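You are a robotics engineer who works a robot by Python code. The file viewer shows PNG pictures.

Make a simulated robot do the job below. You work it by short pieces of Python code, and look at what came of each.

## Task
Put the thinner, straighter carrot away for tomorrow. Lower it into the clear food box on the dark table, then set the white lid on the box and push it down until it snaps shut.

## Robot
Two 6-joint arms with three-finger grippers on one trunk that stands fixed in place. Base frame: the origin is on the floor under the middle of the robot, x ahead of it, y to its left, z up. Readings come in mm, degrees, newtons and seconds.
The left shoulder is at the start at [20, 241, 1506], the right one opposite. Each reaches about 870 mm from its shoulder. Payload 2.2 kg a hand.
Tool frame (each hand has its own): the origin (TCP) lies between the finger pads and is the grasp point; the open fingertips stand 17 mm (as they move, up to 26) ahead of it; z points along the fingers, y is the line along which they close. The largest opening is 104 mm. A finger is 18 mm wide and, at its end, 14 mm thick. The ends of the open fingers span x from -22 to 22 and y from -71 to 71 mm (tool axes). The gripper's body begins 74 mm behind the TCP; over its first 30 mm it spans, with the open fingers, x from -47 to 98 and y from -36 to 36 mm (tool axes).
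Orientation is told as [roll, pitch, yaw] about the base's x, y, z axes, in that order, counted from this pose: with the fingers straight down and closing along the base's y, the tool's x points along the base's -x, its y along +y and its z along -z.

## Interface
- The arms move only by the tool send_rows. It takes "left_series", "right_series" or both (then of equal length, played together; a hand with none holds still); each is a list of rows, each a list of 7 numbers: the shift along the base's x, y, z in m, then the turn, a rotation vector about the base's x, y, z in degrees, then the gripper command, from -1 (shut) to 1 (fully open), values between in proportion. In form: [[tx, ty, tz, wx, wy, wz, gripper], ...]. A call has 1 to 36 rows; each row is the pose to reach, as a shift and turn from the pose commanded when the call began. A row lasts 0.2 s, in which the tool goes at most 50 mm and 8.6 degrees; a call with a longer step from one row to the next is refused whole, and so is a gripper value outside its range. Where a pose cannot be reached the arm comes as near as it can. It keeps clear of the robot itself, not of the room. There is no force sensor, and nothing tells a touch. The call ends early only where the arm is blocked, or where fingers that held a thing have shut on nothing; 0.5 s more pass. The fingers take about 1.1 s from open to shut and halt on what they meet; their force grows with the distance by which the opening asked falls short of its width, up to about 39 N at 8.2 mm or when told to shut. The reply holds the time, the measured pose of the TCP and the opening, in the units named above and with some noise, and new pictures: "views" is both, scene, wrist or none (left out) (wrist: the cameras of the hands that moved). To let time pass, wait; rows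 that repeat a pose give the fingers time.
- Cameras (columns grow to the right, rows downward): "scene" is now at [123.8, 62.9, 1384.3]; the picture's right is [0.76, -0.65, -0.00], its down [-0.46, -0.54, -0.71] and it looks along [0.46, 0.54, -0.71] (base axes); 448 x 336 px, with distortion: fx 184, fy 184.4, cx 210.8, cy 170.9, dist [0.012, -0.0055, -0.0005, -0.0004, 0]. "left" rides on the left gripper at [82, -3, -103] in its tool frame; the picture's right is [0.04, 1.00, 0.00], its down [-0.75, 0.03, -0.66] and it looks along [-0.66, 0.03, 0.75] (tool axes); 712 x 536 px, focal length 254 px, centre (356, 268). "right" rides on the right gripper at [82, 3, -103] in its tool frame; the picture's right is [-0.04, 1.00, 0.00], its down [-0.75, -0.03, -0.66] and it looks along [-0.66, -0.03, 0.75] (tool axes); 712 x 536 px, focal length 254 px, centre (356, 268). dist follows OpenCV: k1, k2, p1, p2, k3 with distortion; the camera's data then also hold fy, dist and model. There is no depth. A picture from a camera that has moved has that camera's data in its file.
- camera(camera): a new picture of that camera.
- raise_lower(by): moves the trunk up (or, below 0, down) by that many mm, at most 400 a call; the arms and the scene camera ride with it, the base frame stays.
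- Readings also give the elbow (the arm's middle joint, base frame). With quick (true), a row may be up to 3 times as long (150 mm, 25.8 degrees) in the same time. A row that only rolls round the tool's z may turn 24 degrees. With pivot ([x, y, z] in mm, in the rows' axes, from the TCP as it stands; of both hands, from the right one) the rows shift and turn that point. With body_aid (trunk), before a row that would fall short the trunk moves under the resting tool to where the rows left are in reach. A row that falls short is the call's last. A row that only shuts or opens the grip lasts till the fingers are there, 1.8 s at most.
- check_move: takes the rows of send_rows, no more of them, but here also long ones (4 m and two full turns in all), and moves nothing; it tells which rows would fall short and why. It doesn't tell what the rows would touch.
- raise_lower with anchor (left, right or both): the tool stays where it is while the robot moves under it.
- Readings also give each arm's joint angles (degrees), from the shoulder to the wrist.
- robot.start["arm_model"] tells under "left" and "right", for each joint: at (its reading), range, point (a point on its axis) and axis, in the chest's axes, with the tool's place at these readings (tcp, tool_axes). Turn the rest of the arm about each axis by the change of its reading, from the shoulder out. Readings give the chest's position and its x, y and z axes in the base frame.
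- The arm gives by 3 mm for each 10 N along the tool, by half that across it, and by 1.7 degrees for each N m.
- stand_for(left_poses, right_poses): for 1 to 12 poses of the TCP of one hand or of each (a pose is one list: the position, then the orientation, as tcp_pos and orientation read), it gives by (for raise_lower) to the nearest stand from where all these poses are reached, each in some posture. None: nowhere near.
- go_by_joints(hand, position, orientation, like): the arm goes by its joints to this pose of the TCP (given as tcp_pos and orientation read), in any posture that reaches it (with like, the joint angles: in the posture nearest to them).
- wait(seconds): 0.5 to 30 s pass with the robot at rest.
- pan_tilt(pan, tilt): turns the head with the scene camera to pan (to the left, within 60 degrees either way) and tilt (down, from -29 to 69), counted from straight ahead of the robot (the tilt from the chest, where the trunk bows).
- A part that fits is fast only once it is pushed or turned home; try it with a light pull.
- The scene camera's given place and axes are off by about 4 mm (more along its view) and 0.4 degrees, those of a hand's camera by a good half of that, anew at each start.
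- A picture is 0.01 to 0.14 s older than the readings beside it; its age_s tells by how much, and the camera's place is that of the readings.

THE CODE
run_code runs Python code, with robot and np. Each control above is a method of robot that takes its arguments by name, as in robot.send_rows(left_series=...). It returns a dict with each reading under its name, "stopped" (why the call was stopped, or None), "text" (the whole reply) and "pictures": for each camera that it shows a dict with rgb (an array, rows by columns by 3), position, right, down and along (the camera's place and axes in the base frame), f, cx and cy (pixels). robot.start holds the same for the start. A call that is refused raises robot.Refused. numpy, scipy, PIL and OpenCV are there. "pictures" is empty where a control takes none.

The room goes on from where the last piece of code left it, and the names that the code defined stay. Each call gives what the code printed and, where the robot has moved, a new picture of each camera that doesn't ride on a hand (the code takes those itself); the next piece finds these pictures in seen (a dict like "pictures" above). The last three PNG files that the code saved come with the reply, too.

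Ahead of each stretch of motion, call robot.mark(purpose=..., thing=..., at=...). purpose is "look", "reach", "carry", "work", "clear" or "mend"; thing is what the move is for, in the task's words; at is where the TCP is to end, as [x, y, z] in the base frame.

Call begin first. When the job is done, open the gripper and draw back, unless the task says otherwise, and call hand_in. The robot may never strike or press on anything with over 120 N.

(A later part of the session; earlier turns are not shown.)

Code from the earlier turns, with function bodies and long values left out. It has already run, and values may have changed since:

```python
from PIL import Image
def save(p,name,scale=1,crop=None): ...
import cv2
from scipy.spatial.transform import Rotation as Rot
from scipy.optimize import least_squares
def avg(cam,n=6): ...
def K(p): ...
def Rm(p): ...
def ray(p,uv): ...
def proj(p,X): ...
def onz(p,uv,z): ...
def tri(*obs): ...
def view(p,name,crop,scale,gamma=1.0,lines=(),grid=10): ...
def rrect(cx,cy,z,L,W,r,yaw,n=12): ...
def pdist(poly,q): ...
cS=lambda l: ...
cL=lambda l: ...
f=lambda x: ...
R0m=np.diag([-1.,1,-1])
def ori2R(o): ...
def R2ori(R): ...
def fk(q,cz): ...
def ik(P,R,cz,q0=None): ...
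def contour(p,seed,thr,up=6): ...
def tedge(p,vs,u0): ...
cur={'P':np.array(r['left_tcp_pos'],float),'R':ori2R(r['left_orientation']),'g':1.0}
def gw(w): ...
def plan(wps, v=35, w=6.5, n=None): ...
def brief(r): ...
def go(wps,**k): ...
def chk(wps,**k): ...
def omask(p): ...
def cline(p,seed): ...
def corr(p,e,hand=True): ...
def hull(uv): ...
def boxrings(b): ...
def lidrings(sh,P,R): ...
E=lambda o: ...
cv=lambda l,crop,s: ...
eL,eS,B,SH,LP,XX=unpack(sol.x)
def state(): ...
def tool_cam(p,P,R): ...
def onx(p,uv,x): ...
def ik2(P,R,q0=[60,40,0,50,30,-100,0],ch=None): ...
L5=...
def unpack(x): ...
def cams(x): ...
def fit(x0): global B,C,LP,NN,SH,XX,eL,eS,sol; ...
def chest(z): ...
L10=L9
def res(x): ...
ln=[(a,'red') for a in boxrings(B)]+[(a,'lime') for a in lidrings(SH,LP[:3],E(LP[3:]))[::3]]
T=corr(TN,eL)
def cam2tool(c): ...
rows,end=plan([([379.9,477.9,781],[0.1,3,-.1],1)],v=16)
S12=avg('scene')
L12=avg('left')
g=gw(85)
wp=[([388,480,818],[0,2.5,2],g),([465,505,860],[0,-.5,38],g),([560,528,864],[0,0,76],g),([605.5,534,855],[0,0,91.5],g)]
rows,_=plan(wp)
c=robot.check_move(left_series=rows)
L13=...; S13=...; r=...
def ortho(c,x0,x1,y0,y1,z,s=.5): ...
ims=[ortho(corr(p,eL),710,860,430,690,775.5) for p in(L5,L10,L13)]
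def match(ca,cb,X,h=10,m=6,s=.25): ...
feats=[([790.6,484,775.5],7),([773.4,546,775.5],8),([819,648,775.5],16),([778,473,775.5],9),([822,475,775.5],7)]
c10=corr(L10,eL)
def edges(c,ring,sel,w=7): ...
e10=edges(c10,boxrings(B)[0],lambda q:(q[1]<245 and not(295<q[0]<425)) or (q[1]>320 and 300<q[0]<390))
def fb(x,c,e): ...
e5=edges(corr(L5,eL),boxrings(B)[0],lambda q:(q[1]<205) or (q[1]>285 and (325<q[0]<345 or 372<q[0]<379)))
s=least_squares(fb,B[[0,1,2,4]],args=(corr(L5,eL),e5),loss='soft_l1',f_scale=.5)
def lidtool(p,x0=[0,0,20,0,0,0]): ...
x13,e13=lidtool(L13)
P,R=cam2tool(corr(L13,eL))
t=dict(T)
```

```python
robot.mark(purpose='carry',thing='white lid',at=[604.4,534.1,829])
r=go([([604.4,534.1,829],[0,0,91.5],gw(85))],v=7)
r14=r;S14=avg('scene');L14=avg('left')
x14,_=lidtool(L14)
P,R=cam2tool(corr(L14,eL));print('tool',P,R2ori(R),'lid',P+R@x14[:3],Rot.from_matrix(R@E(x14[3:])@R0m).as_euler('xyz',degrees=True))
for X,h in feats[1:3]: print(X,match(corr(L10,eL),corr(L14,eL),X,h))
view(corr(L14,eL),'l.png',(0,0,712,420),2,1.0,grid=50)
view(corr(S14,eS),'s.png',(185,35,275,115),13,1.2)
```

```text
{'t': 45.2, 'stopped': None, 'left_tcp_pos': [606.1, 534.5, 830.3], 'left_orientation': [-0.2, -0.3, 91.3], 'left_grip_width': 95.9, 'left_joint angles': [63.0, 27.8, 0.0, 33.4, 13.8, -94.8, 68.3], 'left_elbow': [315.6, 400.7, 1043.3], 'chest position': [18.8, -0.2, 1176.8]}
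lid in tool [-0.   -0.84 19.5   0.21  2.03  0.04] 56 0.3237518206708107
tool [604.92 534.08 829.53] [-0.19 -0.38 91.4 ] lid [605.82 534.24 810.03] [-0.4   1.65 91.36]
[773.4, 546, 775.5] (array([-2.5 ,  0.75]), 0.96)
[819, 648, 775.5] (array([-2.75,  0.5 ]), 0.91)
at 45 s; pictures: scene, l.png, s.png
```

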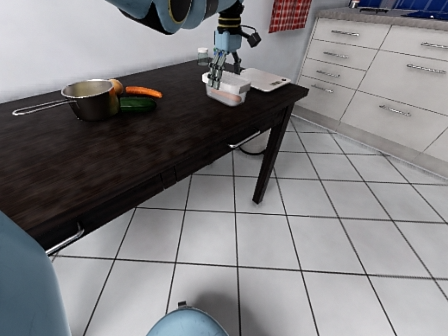

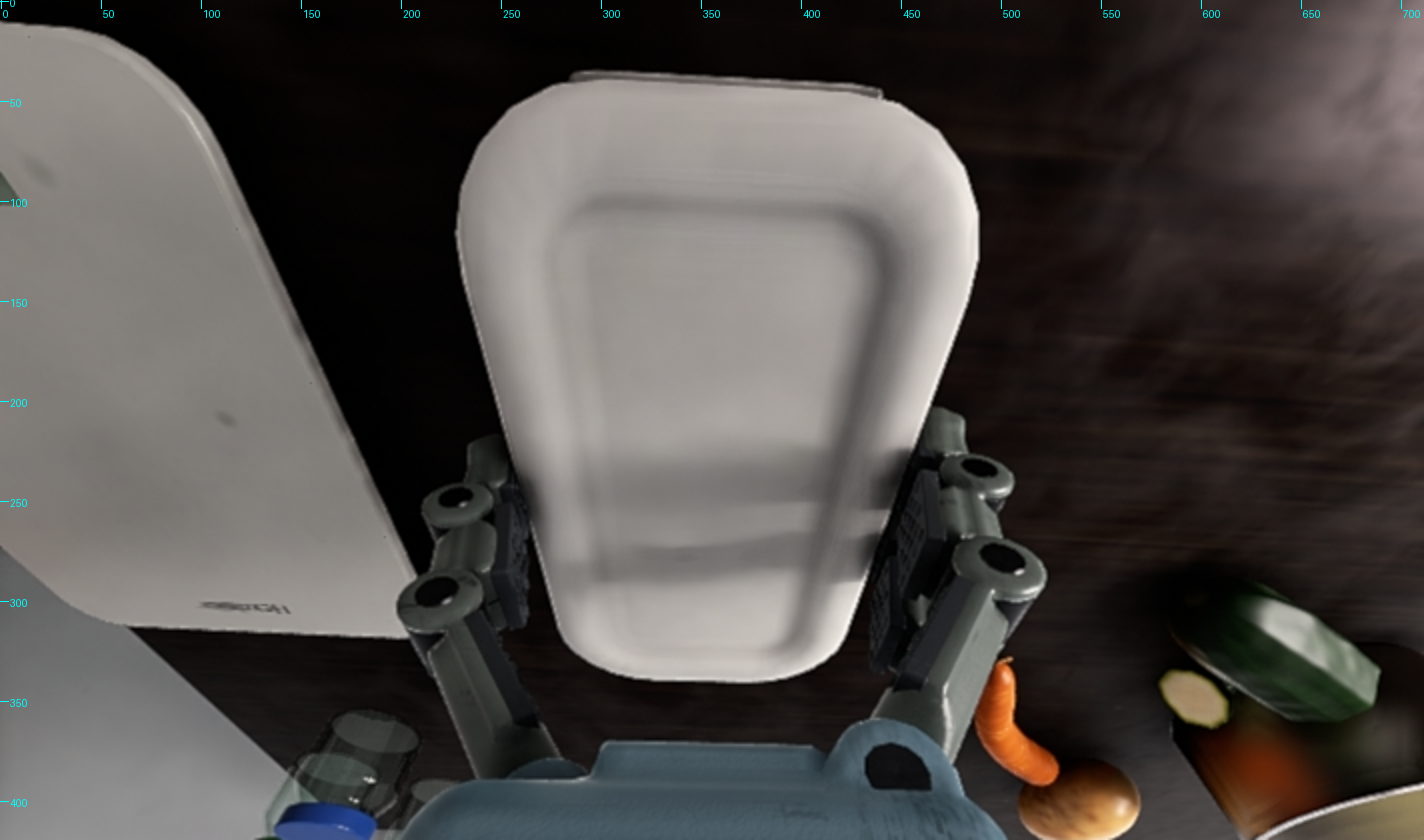

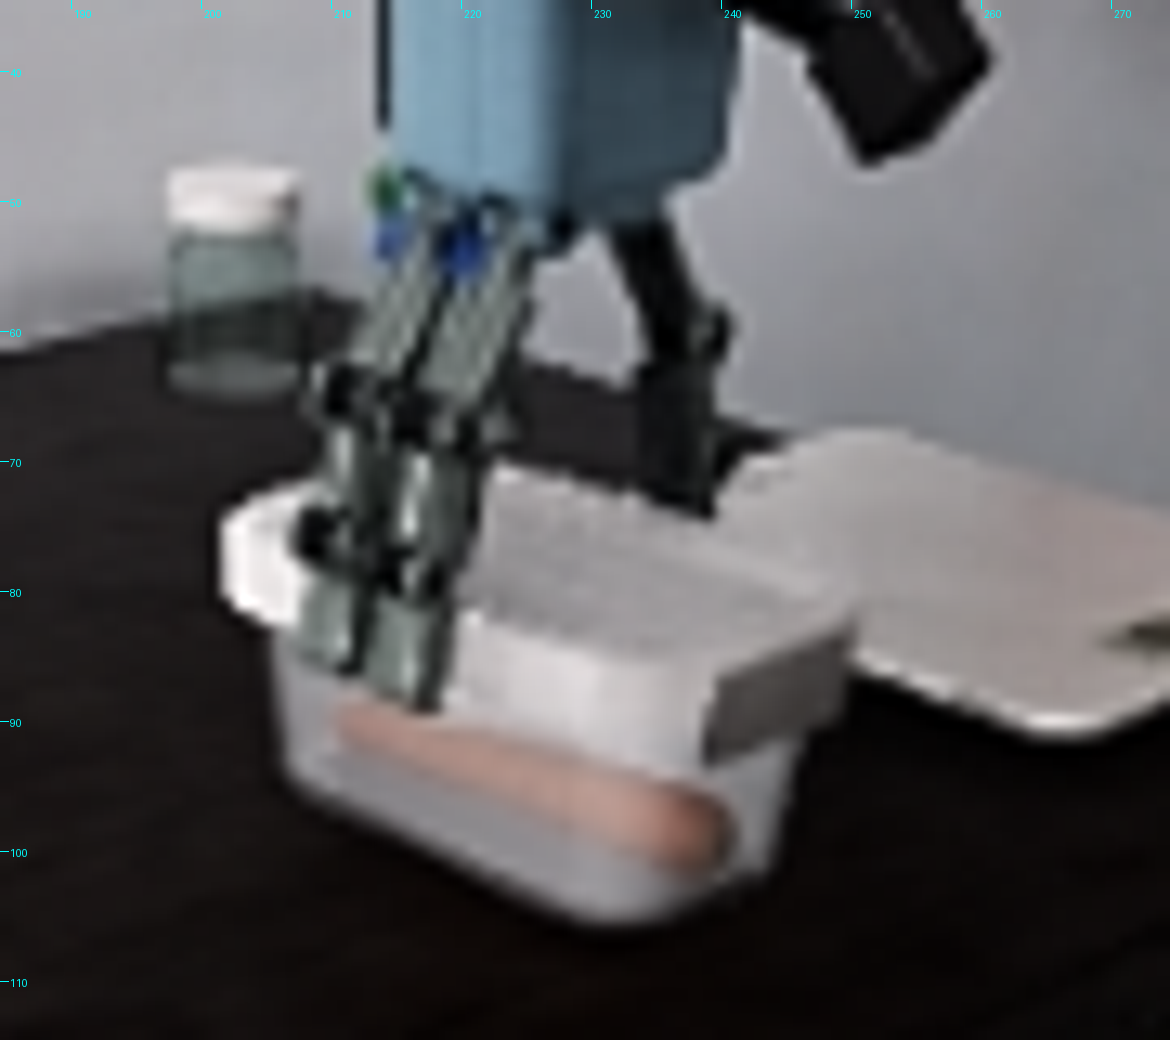

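```python
def side(ps,name,crop,scale,gamma=1.,vert=False):
    ims=[]
    for i,p in enumerate(ps):
        lines=()
        if isinstance(p,tuple): p,lines=p
        view(p,'/tmp/_t.bmp',crop,scale,gamma,lines=lines);ims.append(np.array(Image.open('/tmp/_t.bmp')))
    Image.fromarray((np.vstack if vert else np.hstack)(ims)).save(name)
side([L13,L14],'l.png',(260,22,460,62),7,0.7,True)
def lidworld(L,x,off=(0,0,0)):
    P,R=cam2tool(corr(L,eL));return P+R@x[:3]+off,R@E(x[3:])@R0m
l13=[(a,'lime') for a in lidrings(SH,*lidworld(L13,x13,(-3,-.8,0)))[::3]];l14=[(a,'lime') for a in lidrings(SH,*lidworld(L14,x14,(-.3,-.8,0)))[::3]]
side([(corr(S13,eS),l13+ln[:1]),(corr(S14,eS),l14+ln[:1])],'s.png',(195,55,258,110),12,1.2)
d=dict(S14);d['rgb']=128+3*(S14['rgb']-S13['rgb']);side([S14,d],'d.png',(195,55,258,110),12)
```

```text
at 45 s; pictures: l.png, s.png, d.png
```

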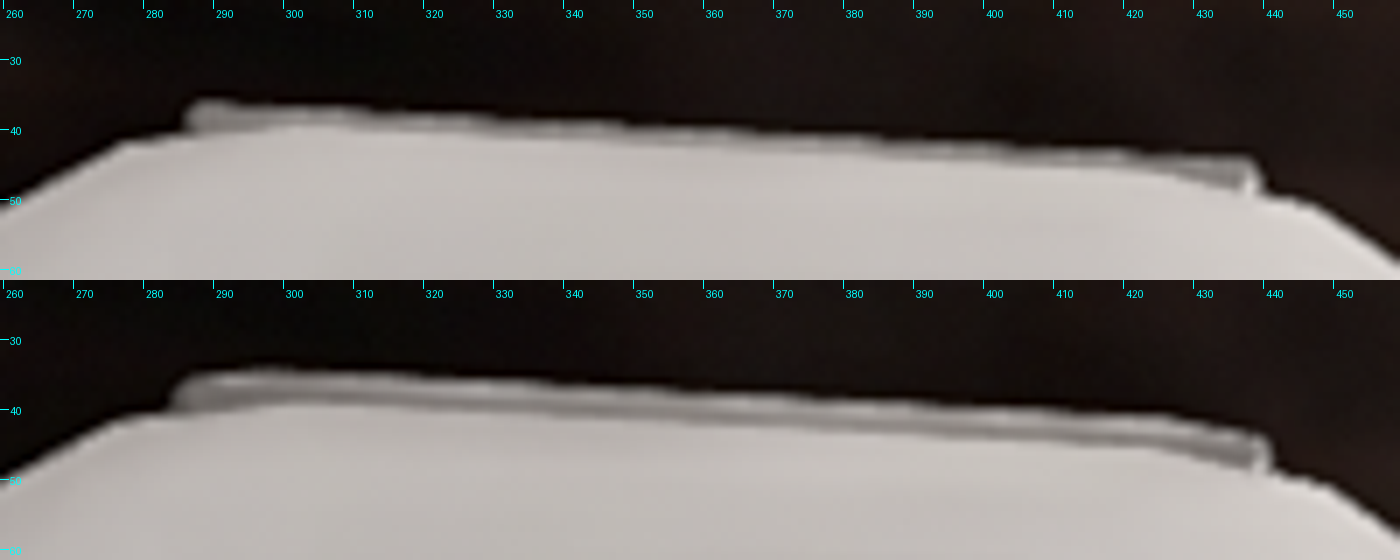

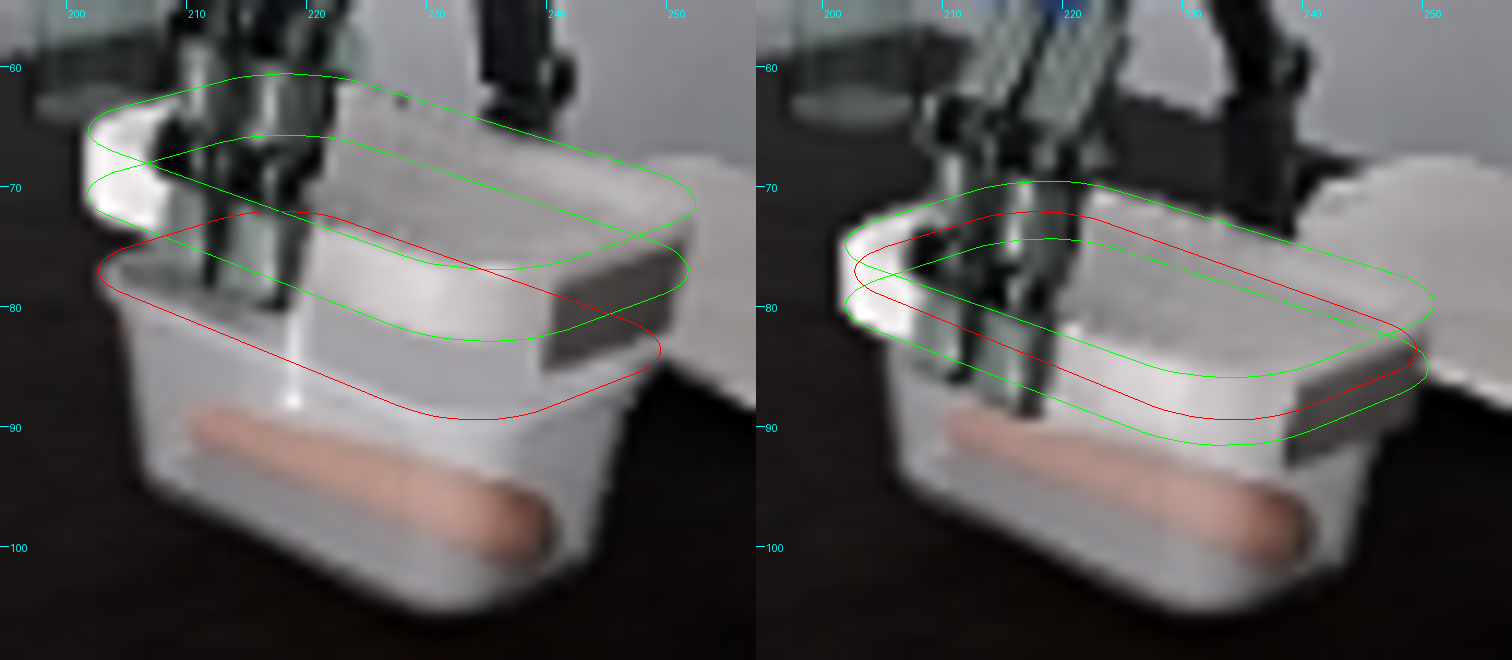

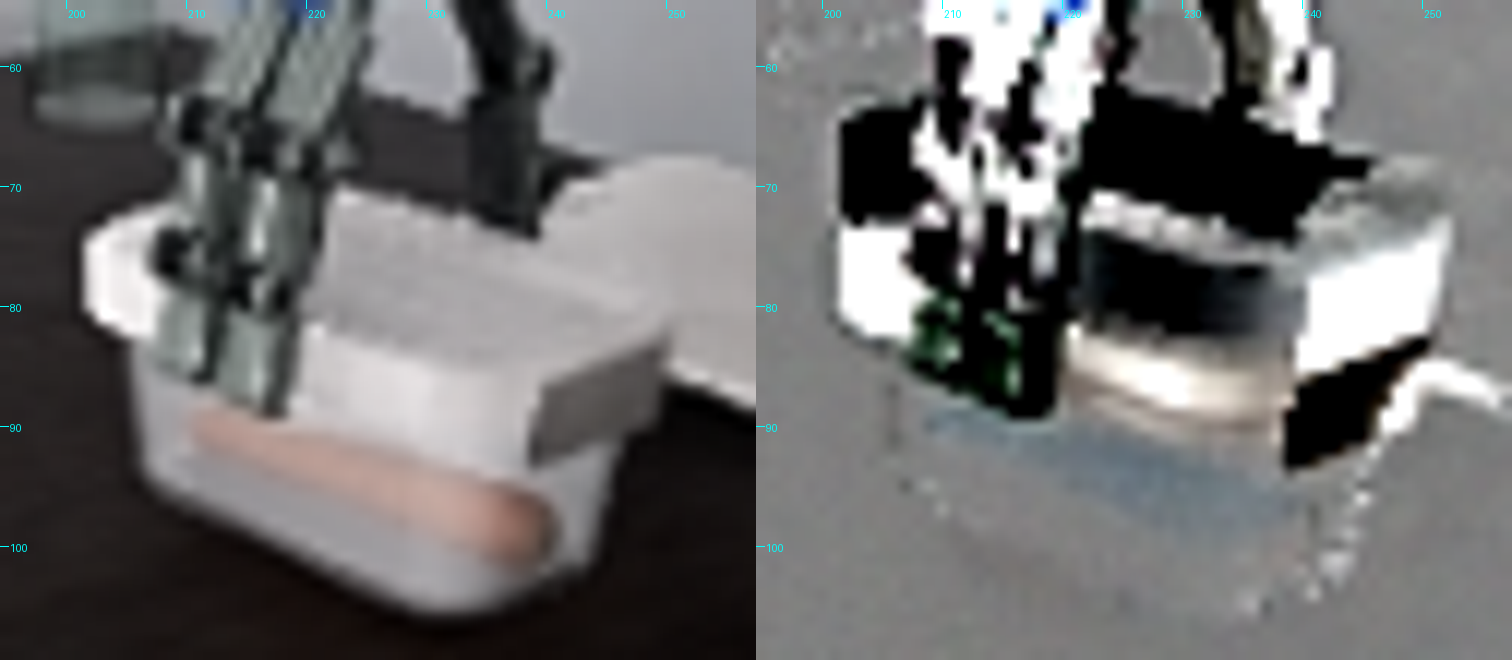

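```python
def meas(tag=''):
    S=avg('scene');L=avg('left',3)
    x,_=lidtool(L,list(meas.x));meas.x=x
    P,R=cam2tool(corr(L,eL));RL=R@E(x[3:])@R0m;PL=P+R@x[:3]
    print('tool',P,R2ori(R),'lid',PL,Rot.from_matrix(RL).as_euler('xyz',degrees=True),'near/far z',(PL+RL@[-85,0,0])[2].round(1),(PL+RL@[85,0,0])[2].round(1))
    print([match(corr(L10,eL),corr(L,eL),X,h) for X,h in feats[1:3]])
    return S,L,x
meas.x=x14
robot.mark(purpose='work',thing='white lid',at=[604.2,534.1,823])
r=go([([604.2,534.1,823],[0,0,91.5],gw(85))],v=3)
S15,L15,x15=meas()
side([L14,L15],'l.png',(260,18,460,62),7,0.7,True)
d=dict(S15);d['rgb']=128+3*(S15['rgb']-S14['rgb']);side([S15,d],'d.png',(195,55,258,110),12)
```

```text
{'t': 45.9, 'stopped': None, 'left_tcp_pos': [605.5, 533.0, 828.0], 'left_orientation': [-0.3, -0.5, 91.3], 'left_grip_width': 95.9, 'left_joint angles': [62.8, 27.8, 0.0, 33.2, 13.8, -94.4, 68.2], 'left_elbow': [315.6, 400.7, 1043.3], 'chest position': [19.1, -1.3, 1177.1]}
lid in tool [-0.35 -0.87 19.61 -0.02  0.69  0.04] 52 0.33810052654950135
tool [604.65 531.44 828.65] [-0.21 -0.46 91.27] lid [605.57 531.97 809.05] [-0.19  0.23 91.23] near/far z 809.4 808.7
[(array([-1.  , -0.75]), 0.95), (array([-1.25, -0.25]), 0.9)]
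at 46 s; pictures: scene, l.png, d.png
```

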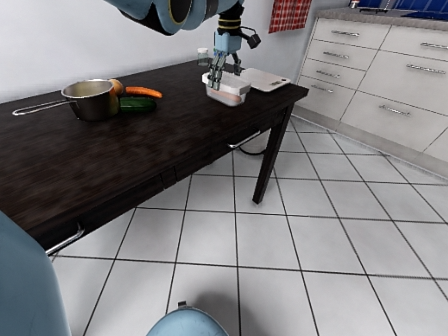

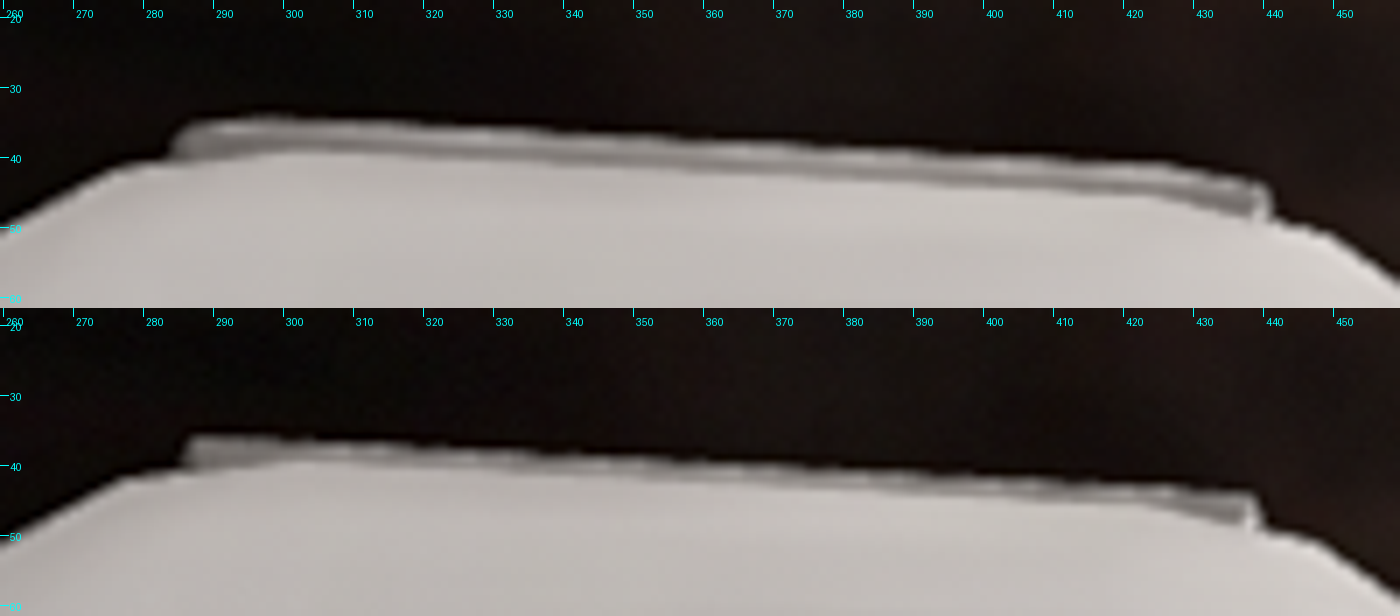

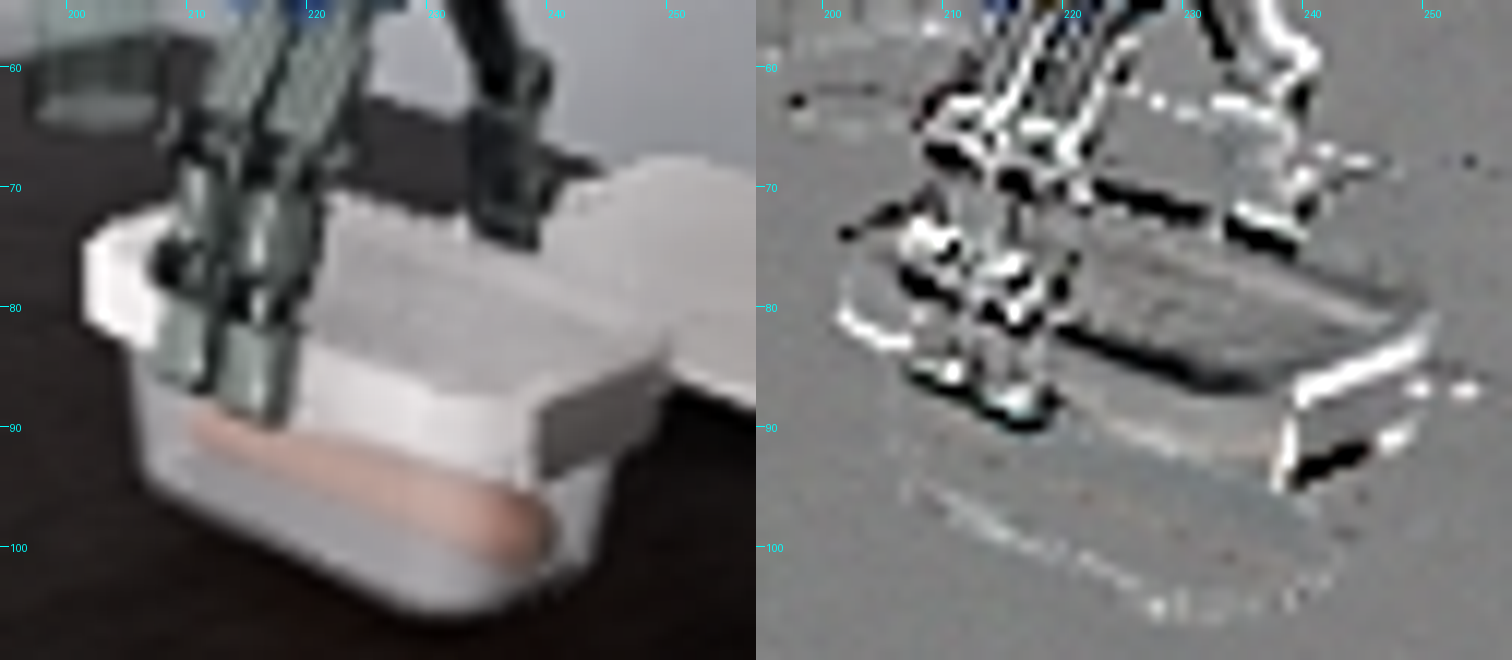

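```python
robot.mark(purpose='work',thing='white lid',at=[604.2,534.1,824])
r=go([([604.2,534.1,814],[0,0,91.5],gw(85))],v=3)
S16,L16,x16=meas()
side([L15,L16],'l.png',(0,0,712,380),1.6,1,True)
d=dict(S16);d['rgb']=128+3*(S16['rgb']-S15['rgb']);side([S16,d],'d.png',(195,55,258,110),12)
```

```text
{'t': 47.2, 'stopped': None, 'left_tcp_pos': [604.0, 534.2, 825.9], 'left_orientation': [-0.4, -0.4, 91.4], 'left_grip_width': 98.0, 'left_joint angles': [63.6, 27.6, 0.0, 31.1, 13.4, -93.1, 67.8], 'left_elbow': [319.8, 400.0, 1047.4], 'chest position': [17.9, -2.0, 1177.0]}
lid in tool [-0.49 -0.78 18.31 -0.14  0.3   0.03] 56 0.28576286557276553
tool [604.87 532.61 825.91] [-0.15 -0.5  91.25] lid [605.69 533.28 807.61] [-0.01 -0.19 91.21] near/far z 807.3 807.9
[(array([-1.75,  0.  ]), 0.93), (array([-1.25, -0.5 ]), 0.91)]
at 47 s; pictures: scene, l.png, d.png
```

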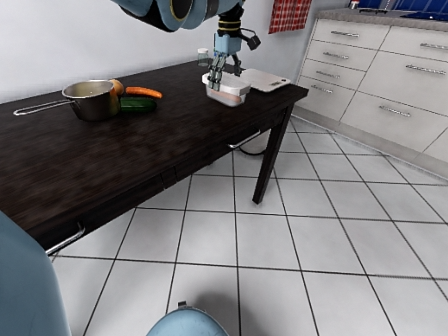

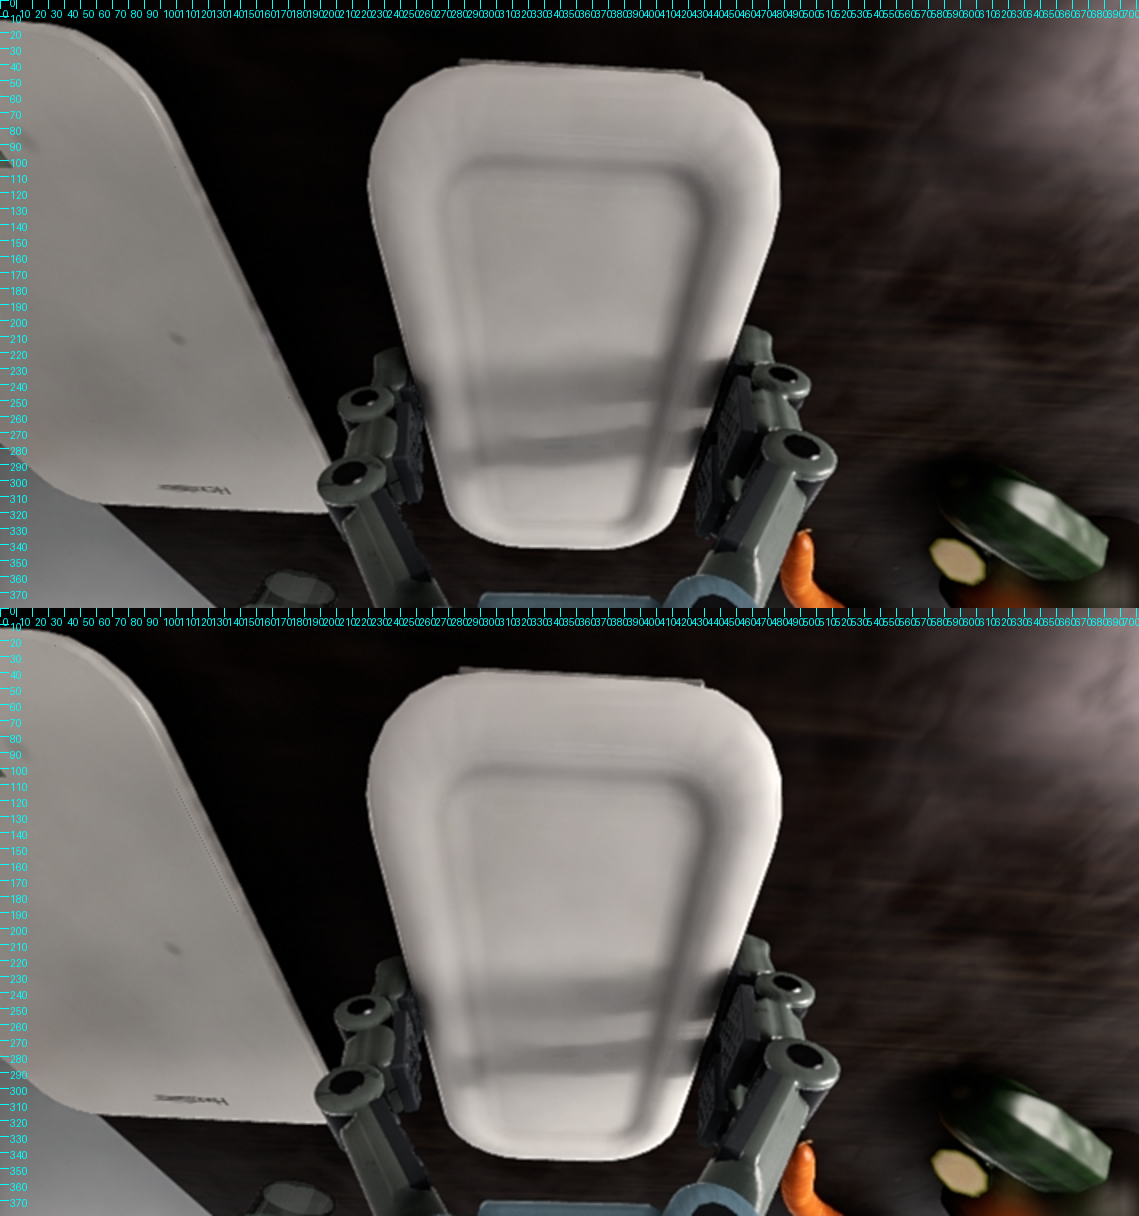

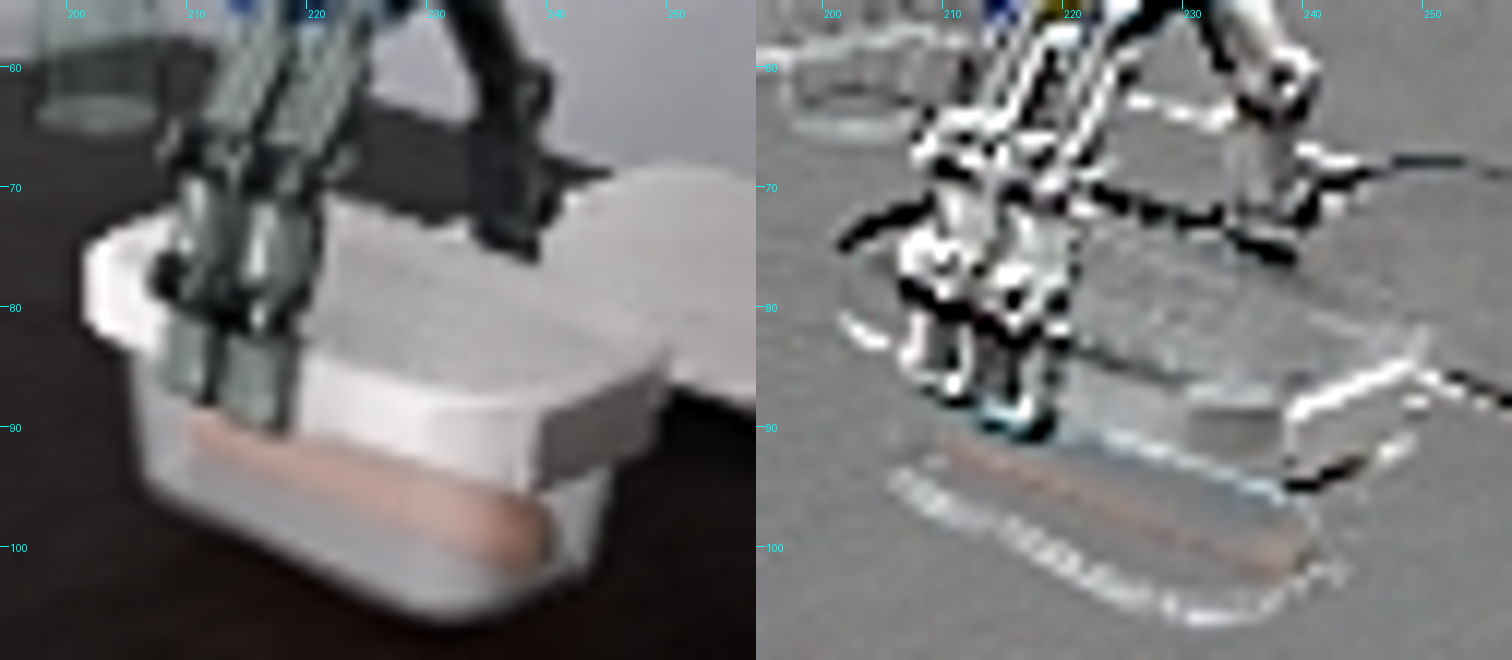

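```python
robot.mark(purpose='work',thing='white lid',at=[604.2,534.1,835])
r=go([([604.2,534.1,835],[0,0,91.5],gw(85))],v=6)
S17,L17,x17=meas()
d=dict(S17);d['rgb']=128+3*(S17['rgb']-S14['rgb']);side([S17,d],'d.png',(195,55,258,110),12)
side([(corr(S15,eS),ln[2:3]),(corr(S17,eS),ln[2:3])],'s.png',(195,55,258,110),12)
```

```text
{'t': 48.4, 'stopped': None, 'left_tcp_pos': [604.2, 534.5, 836.1], 'left_orientation': [-0.2, 0.0, 91.5], 'left_grip_width': 95.6, 'left_joint angles': [62.4, 28.2, 0.0, 35.3, 14.5, -96.3, 68.6], 'left_elbow': [312.9, 402.8, 1038.0], 'chest position': [18.8, -0.1, 1177.3]}
lid in tool [-0.48 -0.84 19.67  0.09  0.34  0.02] 57 0.2901476309136102
tool [604.51 532.71 835.47] [-0.1  -0.12 91.52] lid [605.37 533.25 815.8 ] [-0.19  0.21 91.5 ] near/far z 816.1 815.5
[(array([-0.5,  0.5]), 0.97), (array([-0.5 ,  0.75]), 0.88)]
at 48 s; pictures: scene, d.png, s.png
```

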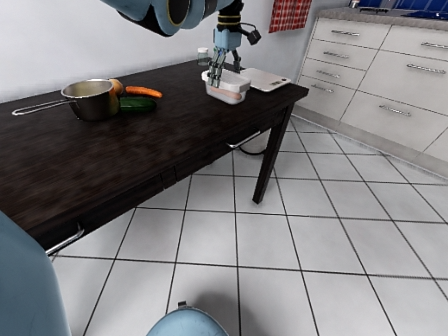

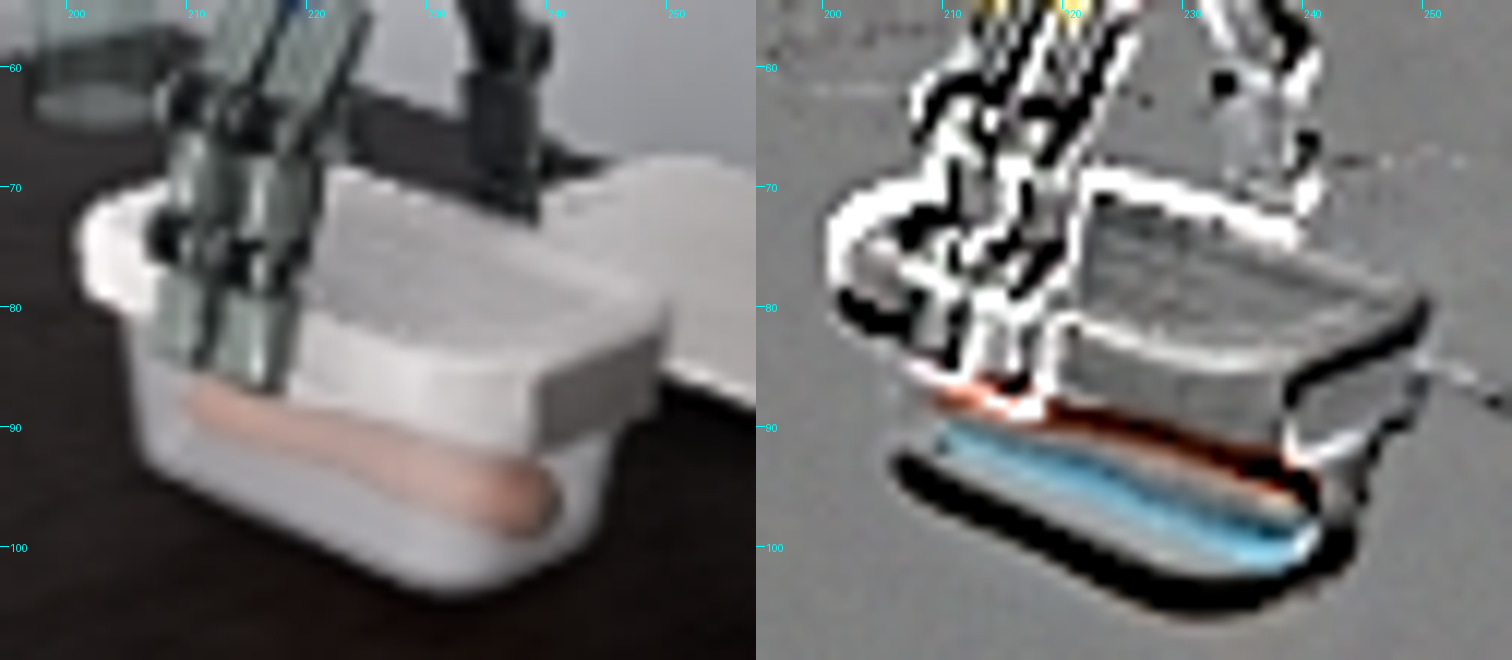

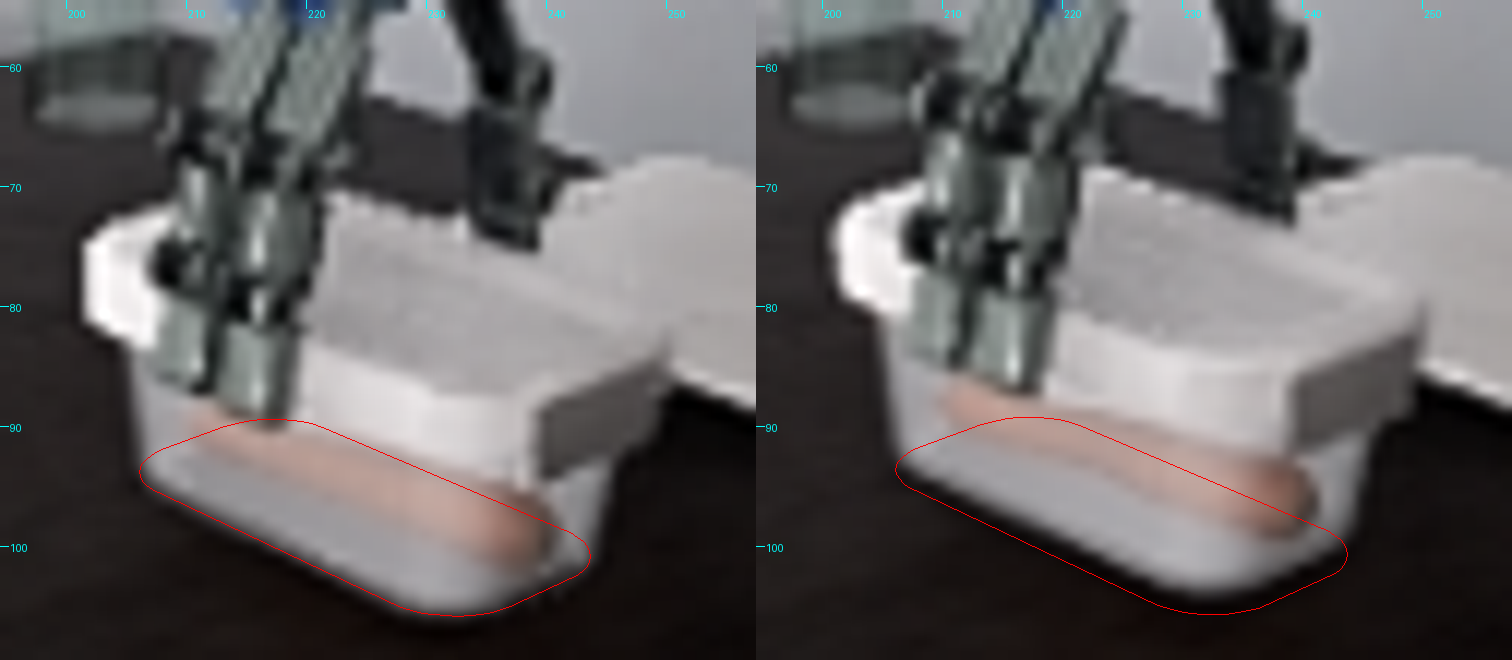

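```python
robot.mark(purpose='carry',thing='clear food box',at=[604.2,534.1,827])
r=go([([604.2,534.1,826],[0,0,91.5],gw(85))],v=4)
robot.mark(purpose='clear',thing='white lid',at=[590,525,925])
cur['g']=1.
wp=[([604,534,865],[0,0,91.5],1),([590,525,925],[0,0,91.5],1)]
rows,end=plan(wp,v=25);rows=[[0,0,0,0,0,0,1]]+rows
c=robot.check_move(left_series=rows);print(c['text'])
if 'every row' in c['text']:
    r=robot.send_rows(left_series=rows);brief(r);cur.update(P=end[0],R=end[1],g=1)
    S18=avg('scene');L18=avg('left')
    c=corr(L18,eL);x0=np.array([605,534,808,0,0,91.4])
    e=edges(c,lidrings(SH,x0[:3],E(x0[3:]))[1],lambda q:q[1]>60,w=8)
    s=least_squares(lambda x:pdist(hull(proj(c,np.vstack(lidrings(SH,x[:3],E(x[3:]))))),e),x0,loss='soft_l1',f_scale=.5);print(s.x,s.fun.std())
    view(L18,'l.png',(0,0,712,420),2,1.0,grid=50);view(S18,'s.png',(40,30,310,150),5,1.0,grid=50)
```

```text
{'t': 49.4, 'stopped': None, 'left_tcp_pos': [604.1, 534.2, 827.5], 'left_orientation': [-0.2, -0.2, 91.5], 'left_grip_width': 95.6, 'left_joint angles': [63.0, 27.8, 0.0, 32.8, 13.8, -94.4, 68.2], 'left_elbow': [314.5, 401.8, 1048.1], 'chest position': [18.4, -0.3, 1177.3]}
every row is in reach
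{'t': 51.5, 'stopped': None, 'left_tcp_pos': [590.0, 523.8, 925.8], 'left_orientation': [0.1, -0.1, 91.4], 'left_grip_width': 103.8, 'left_joint angles': [61.9, 30.1, 0.0, 52.1, 16.8, -112.7, 71.9], 'left_elbow': [306.2, 414.9, 1038.6], 'chest position': [18.6, -0.1, 1177.3]}
[606.69 532.63 809.21   0.28  -0.32  91.4 ] 0.4696938761359484
at 52 s; pictures: scene, l.png, s.png
```

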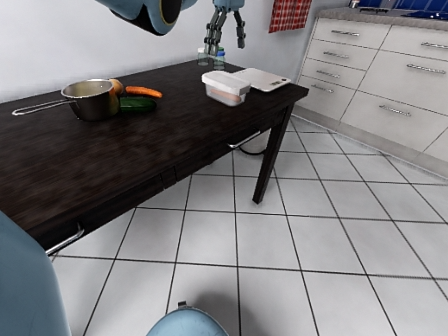

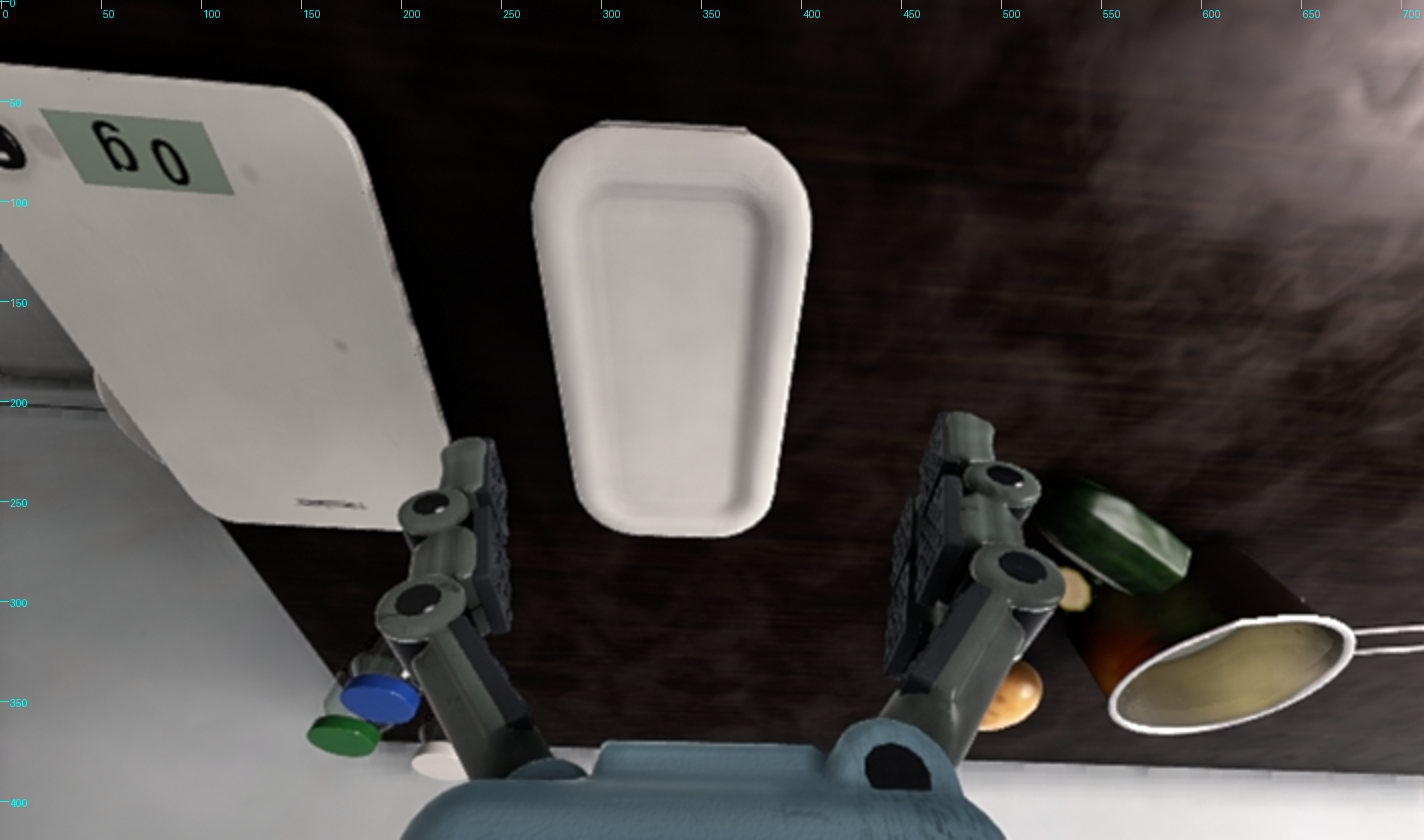

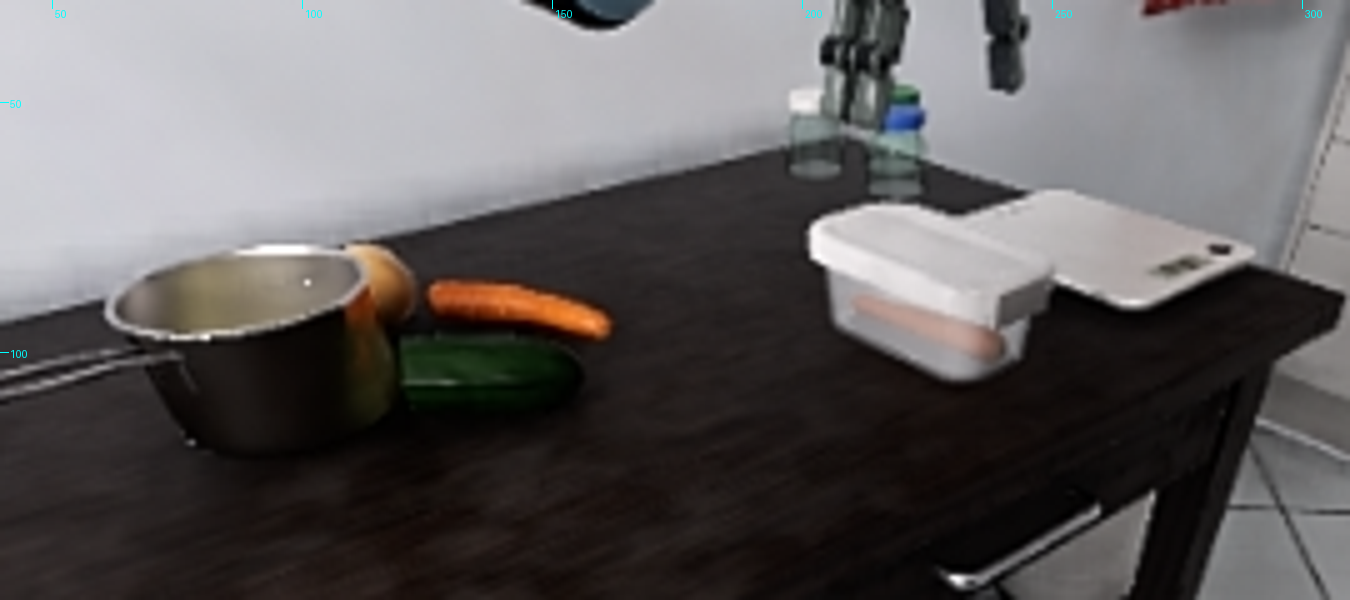

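Request:
hand_in()

```text
Handed in.
```

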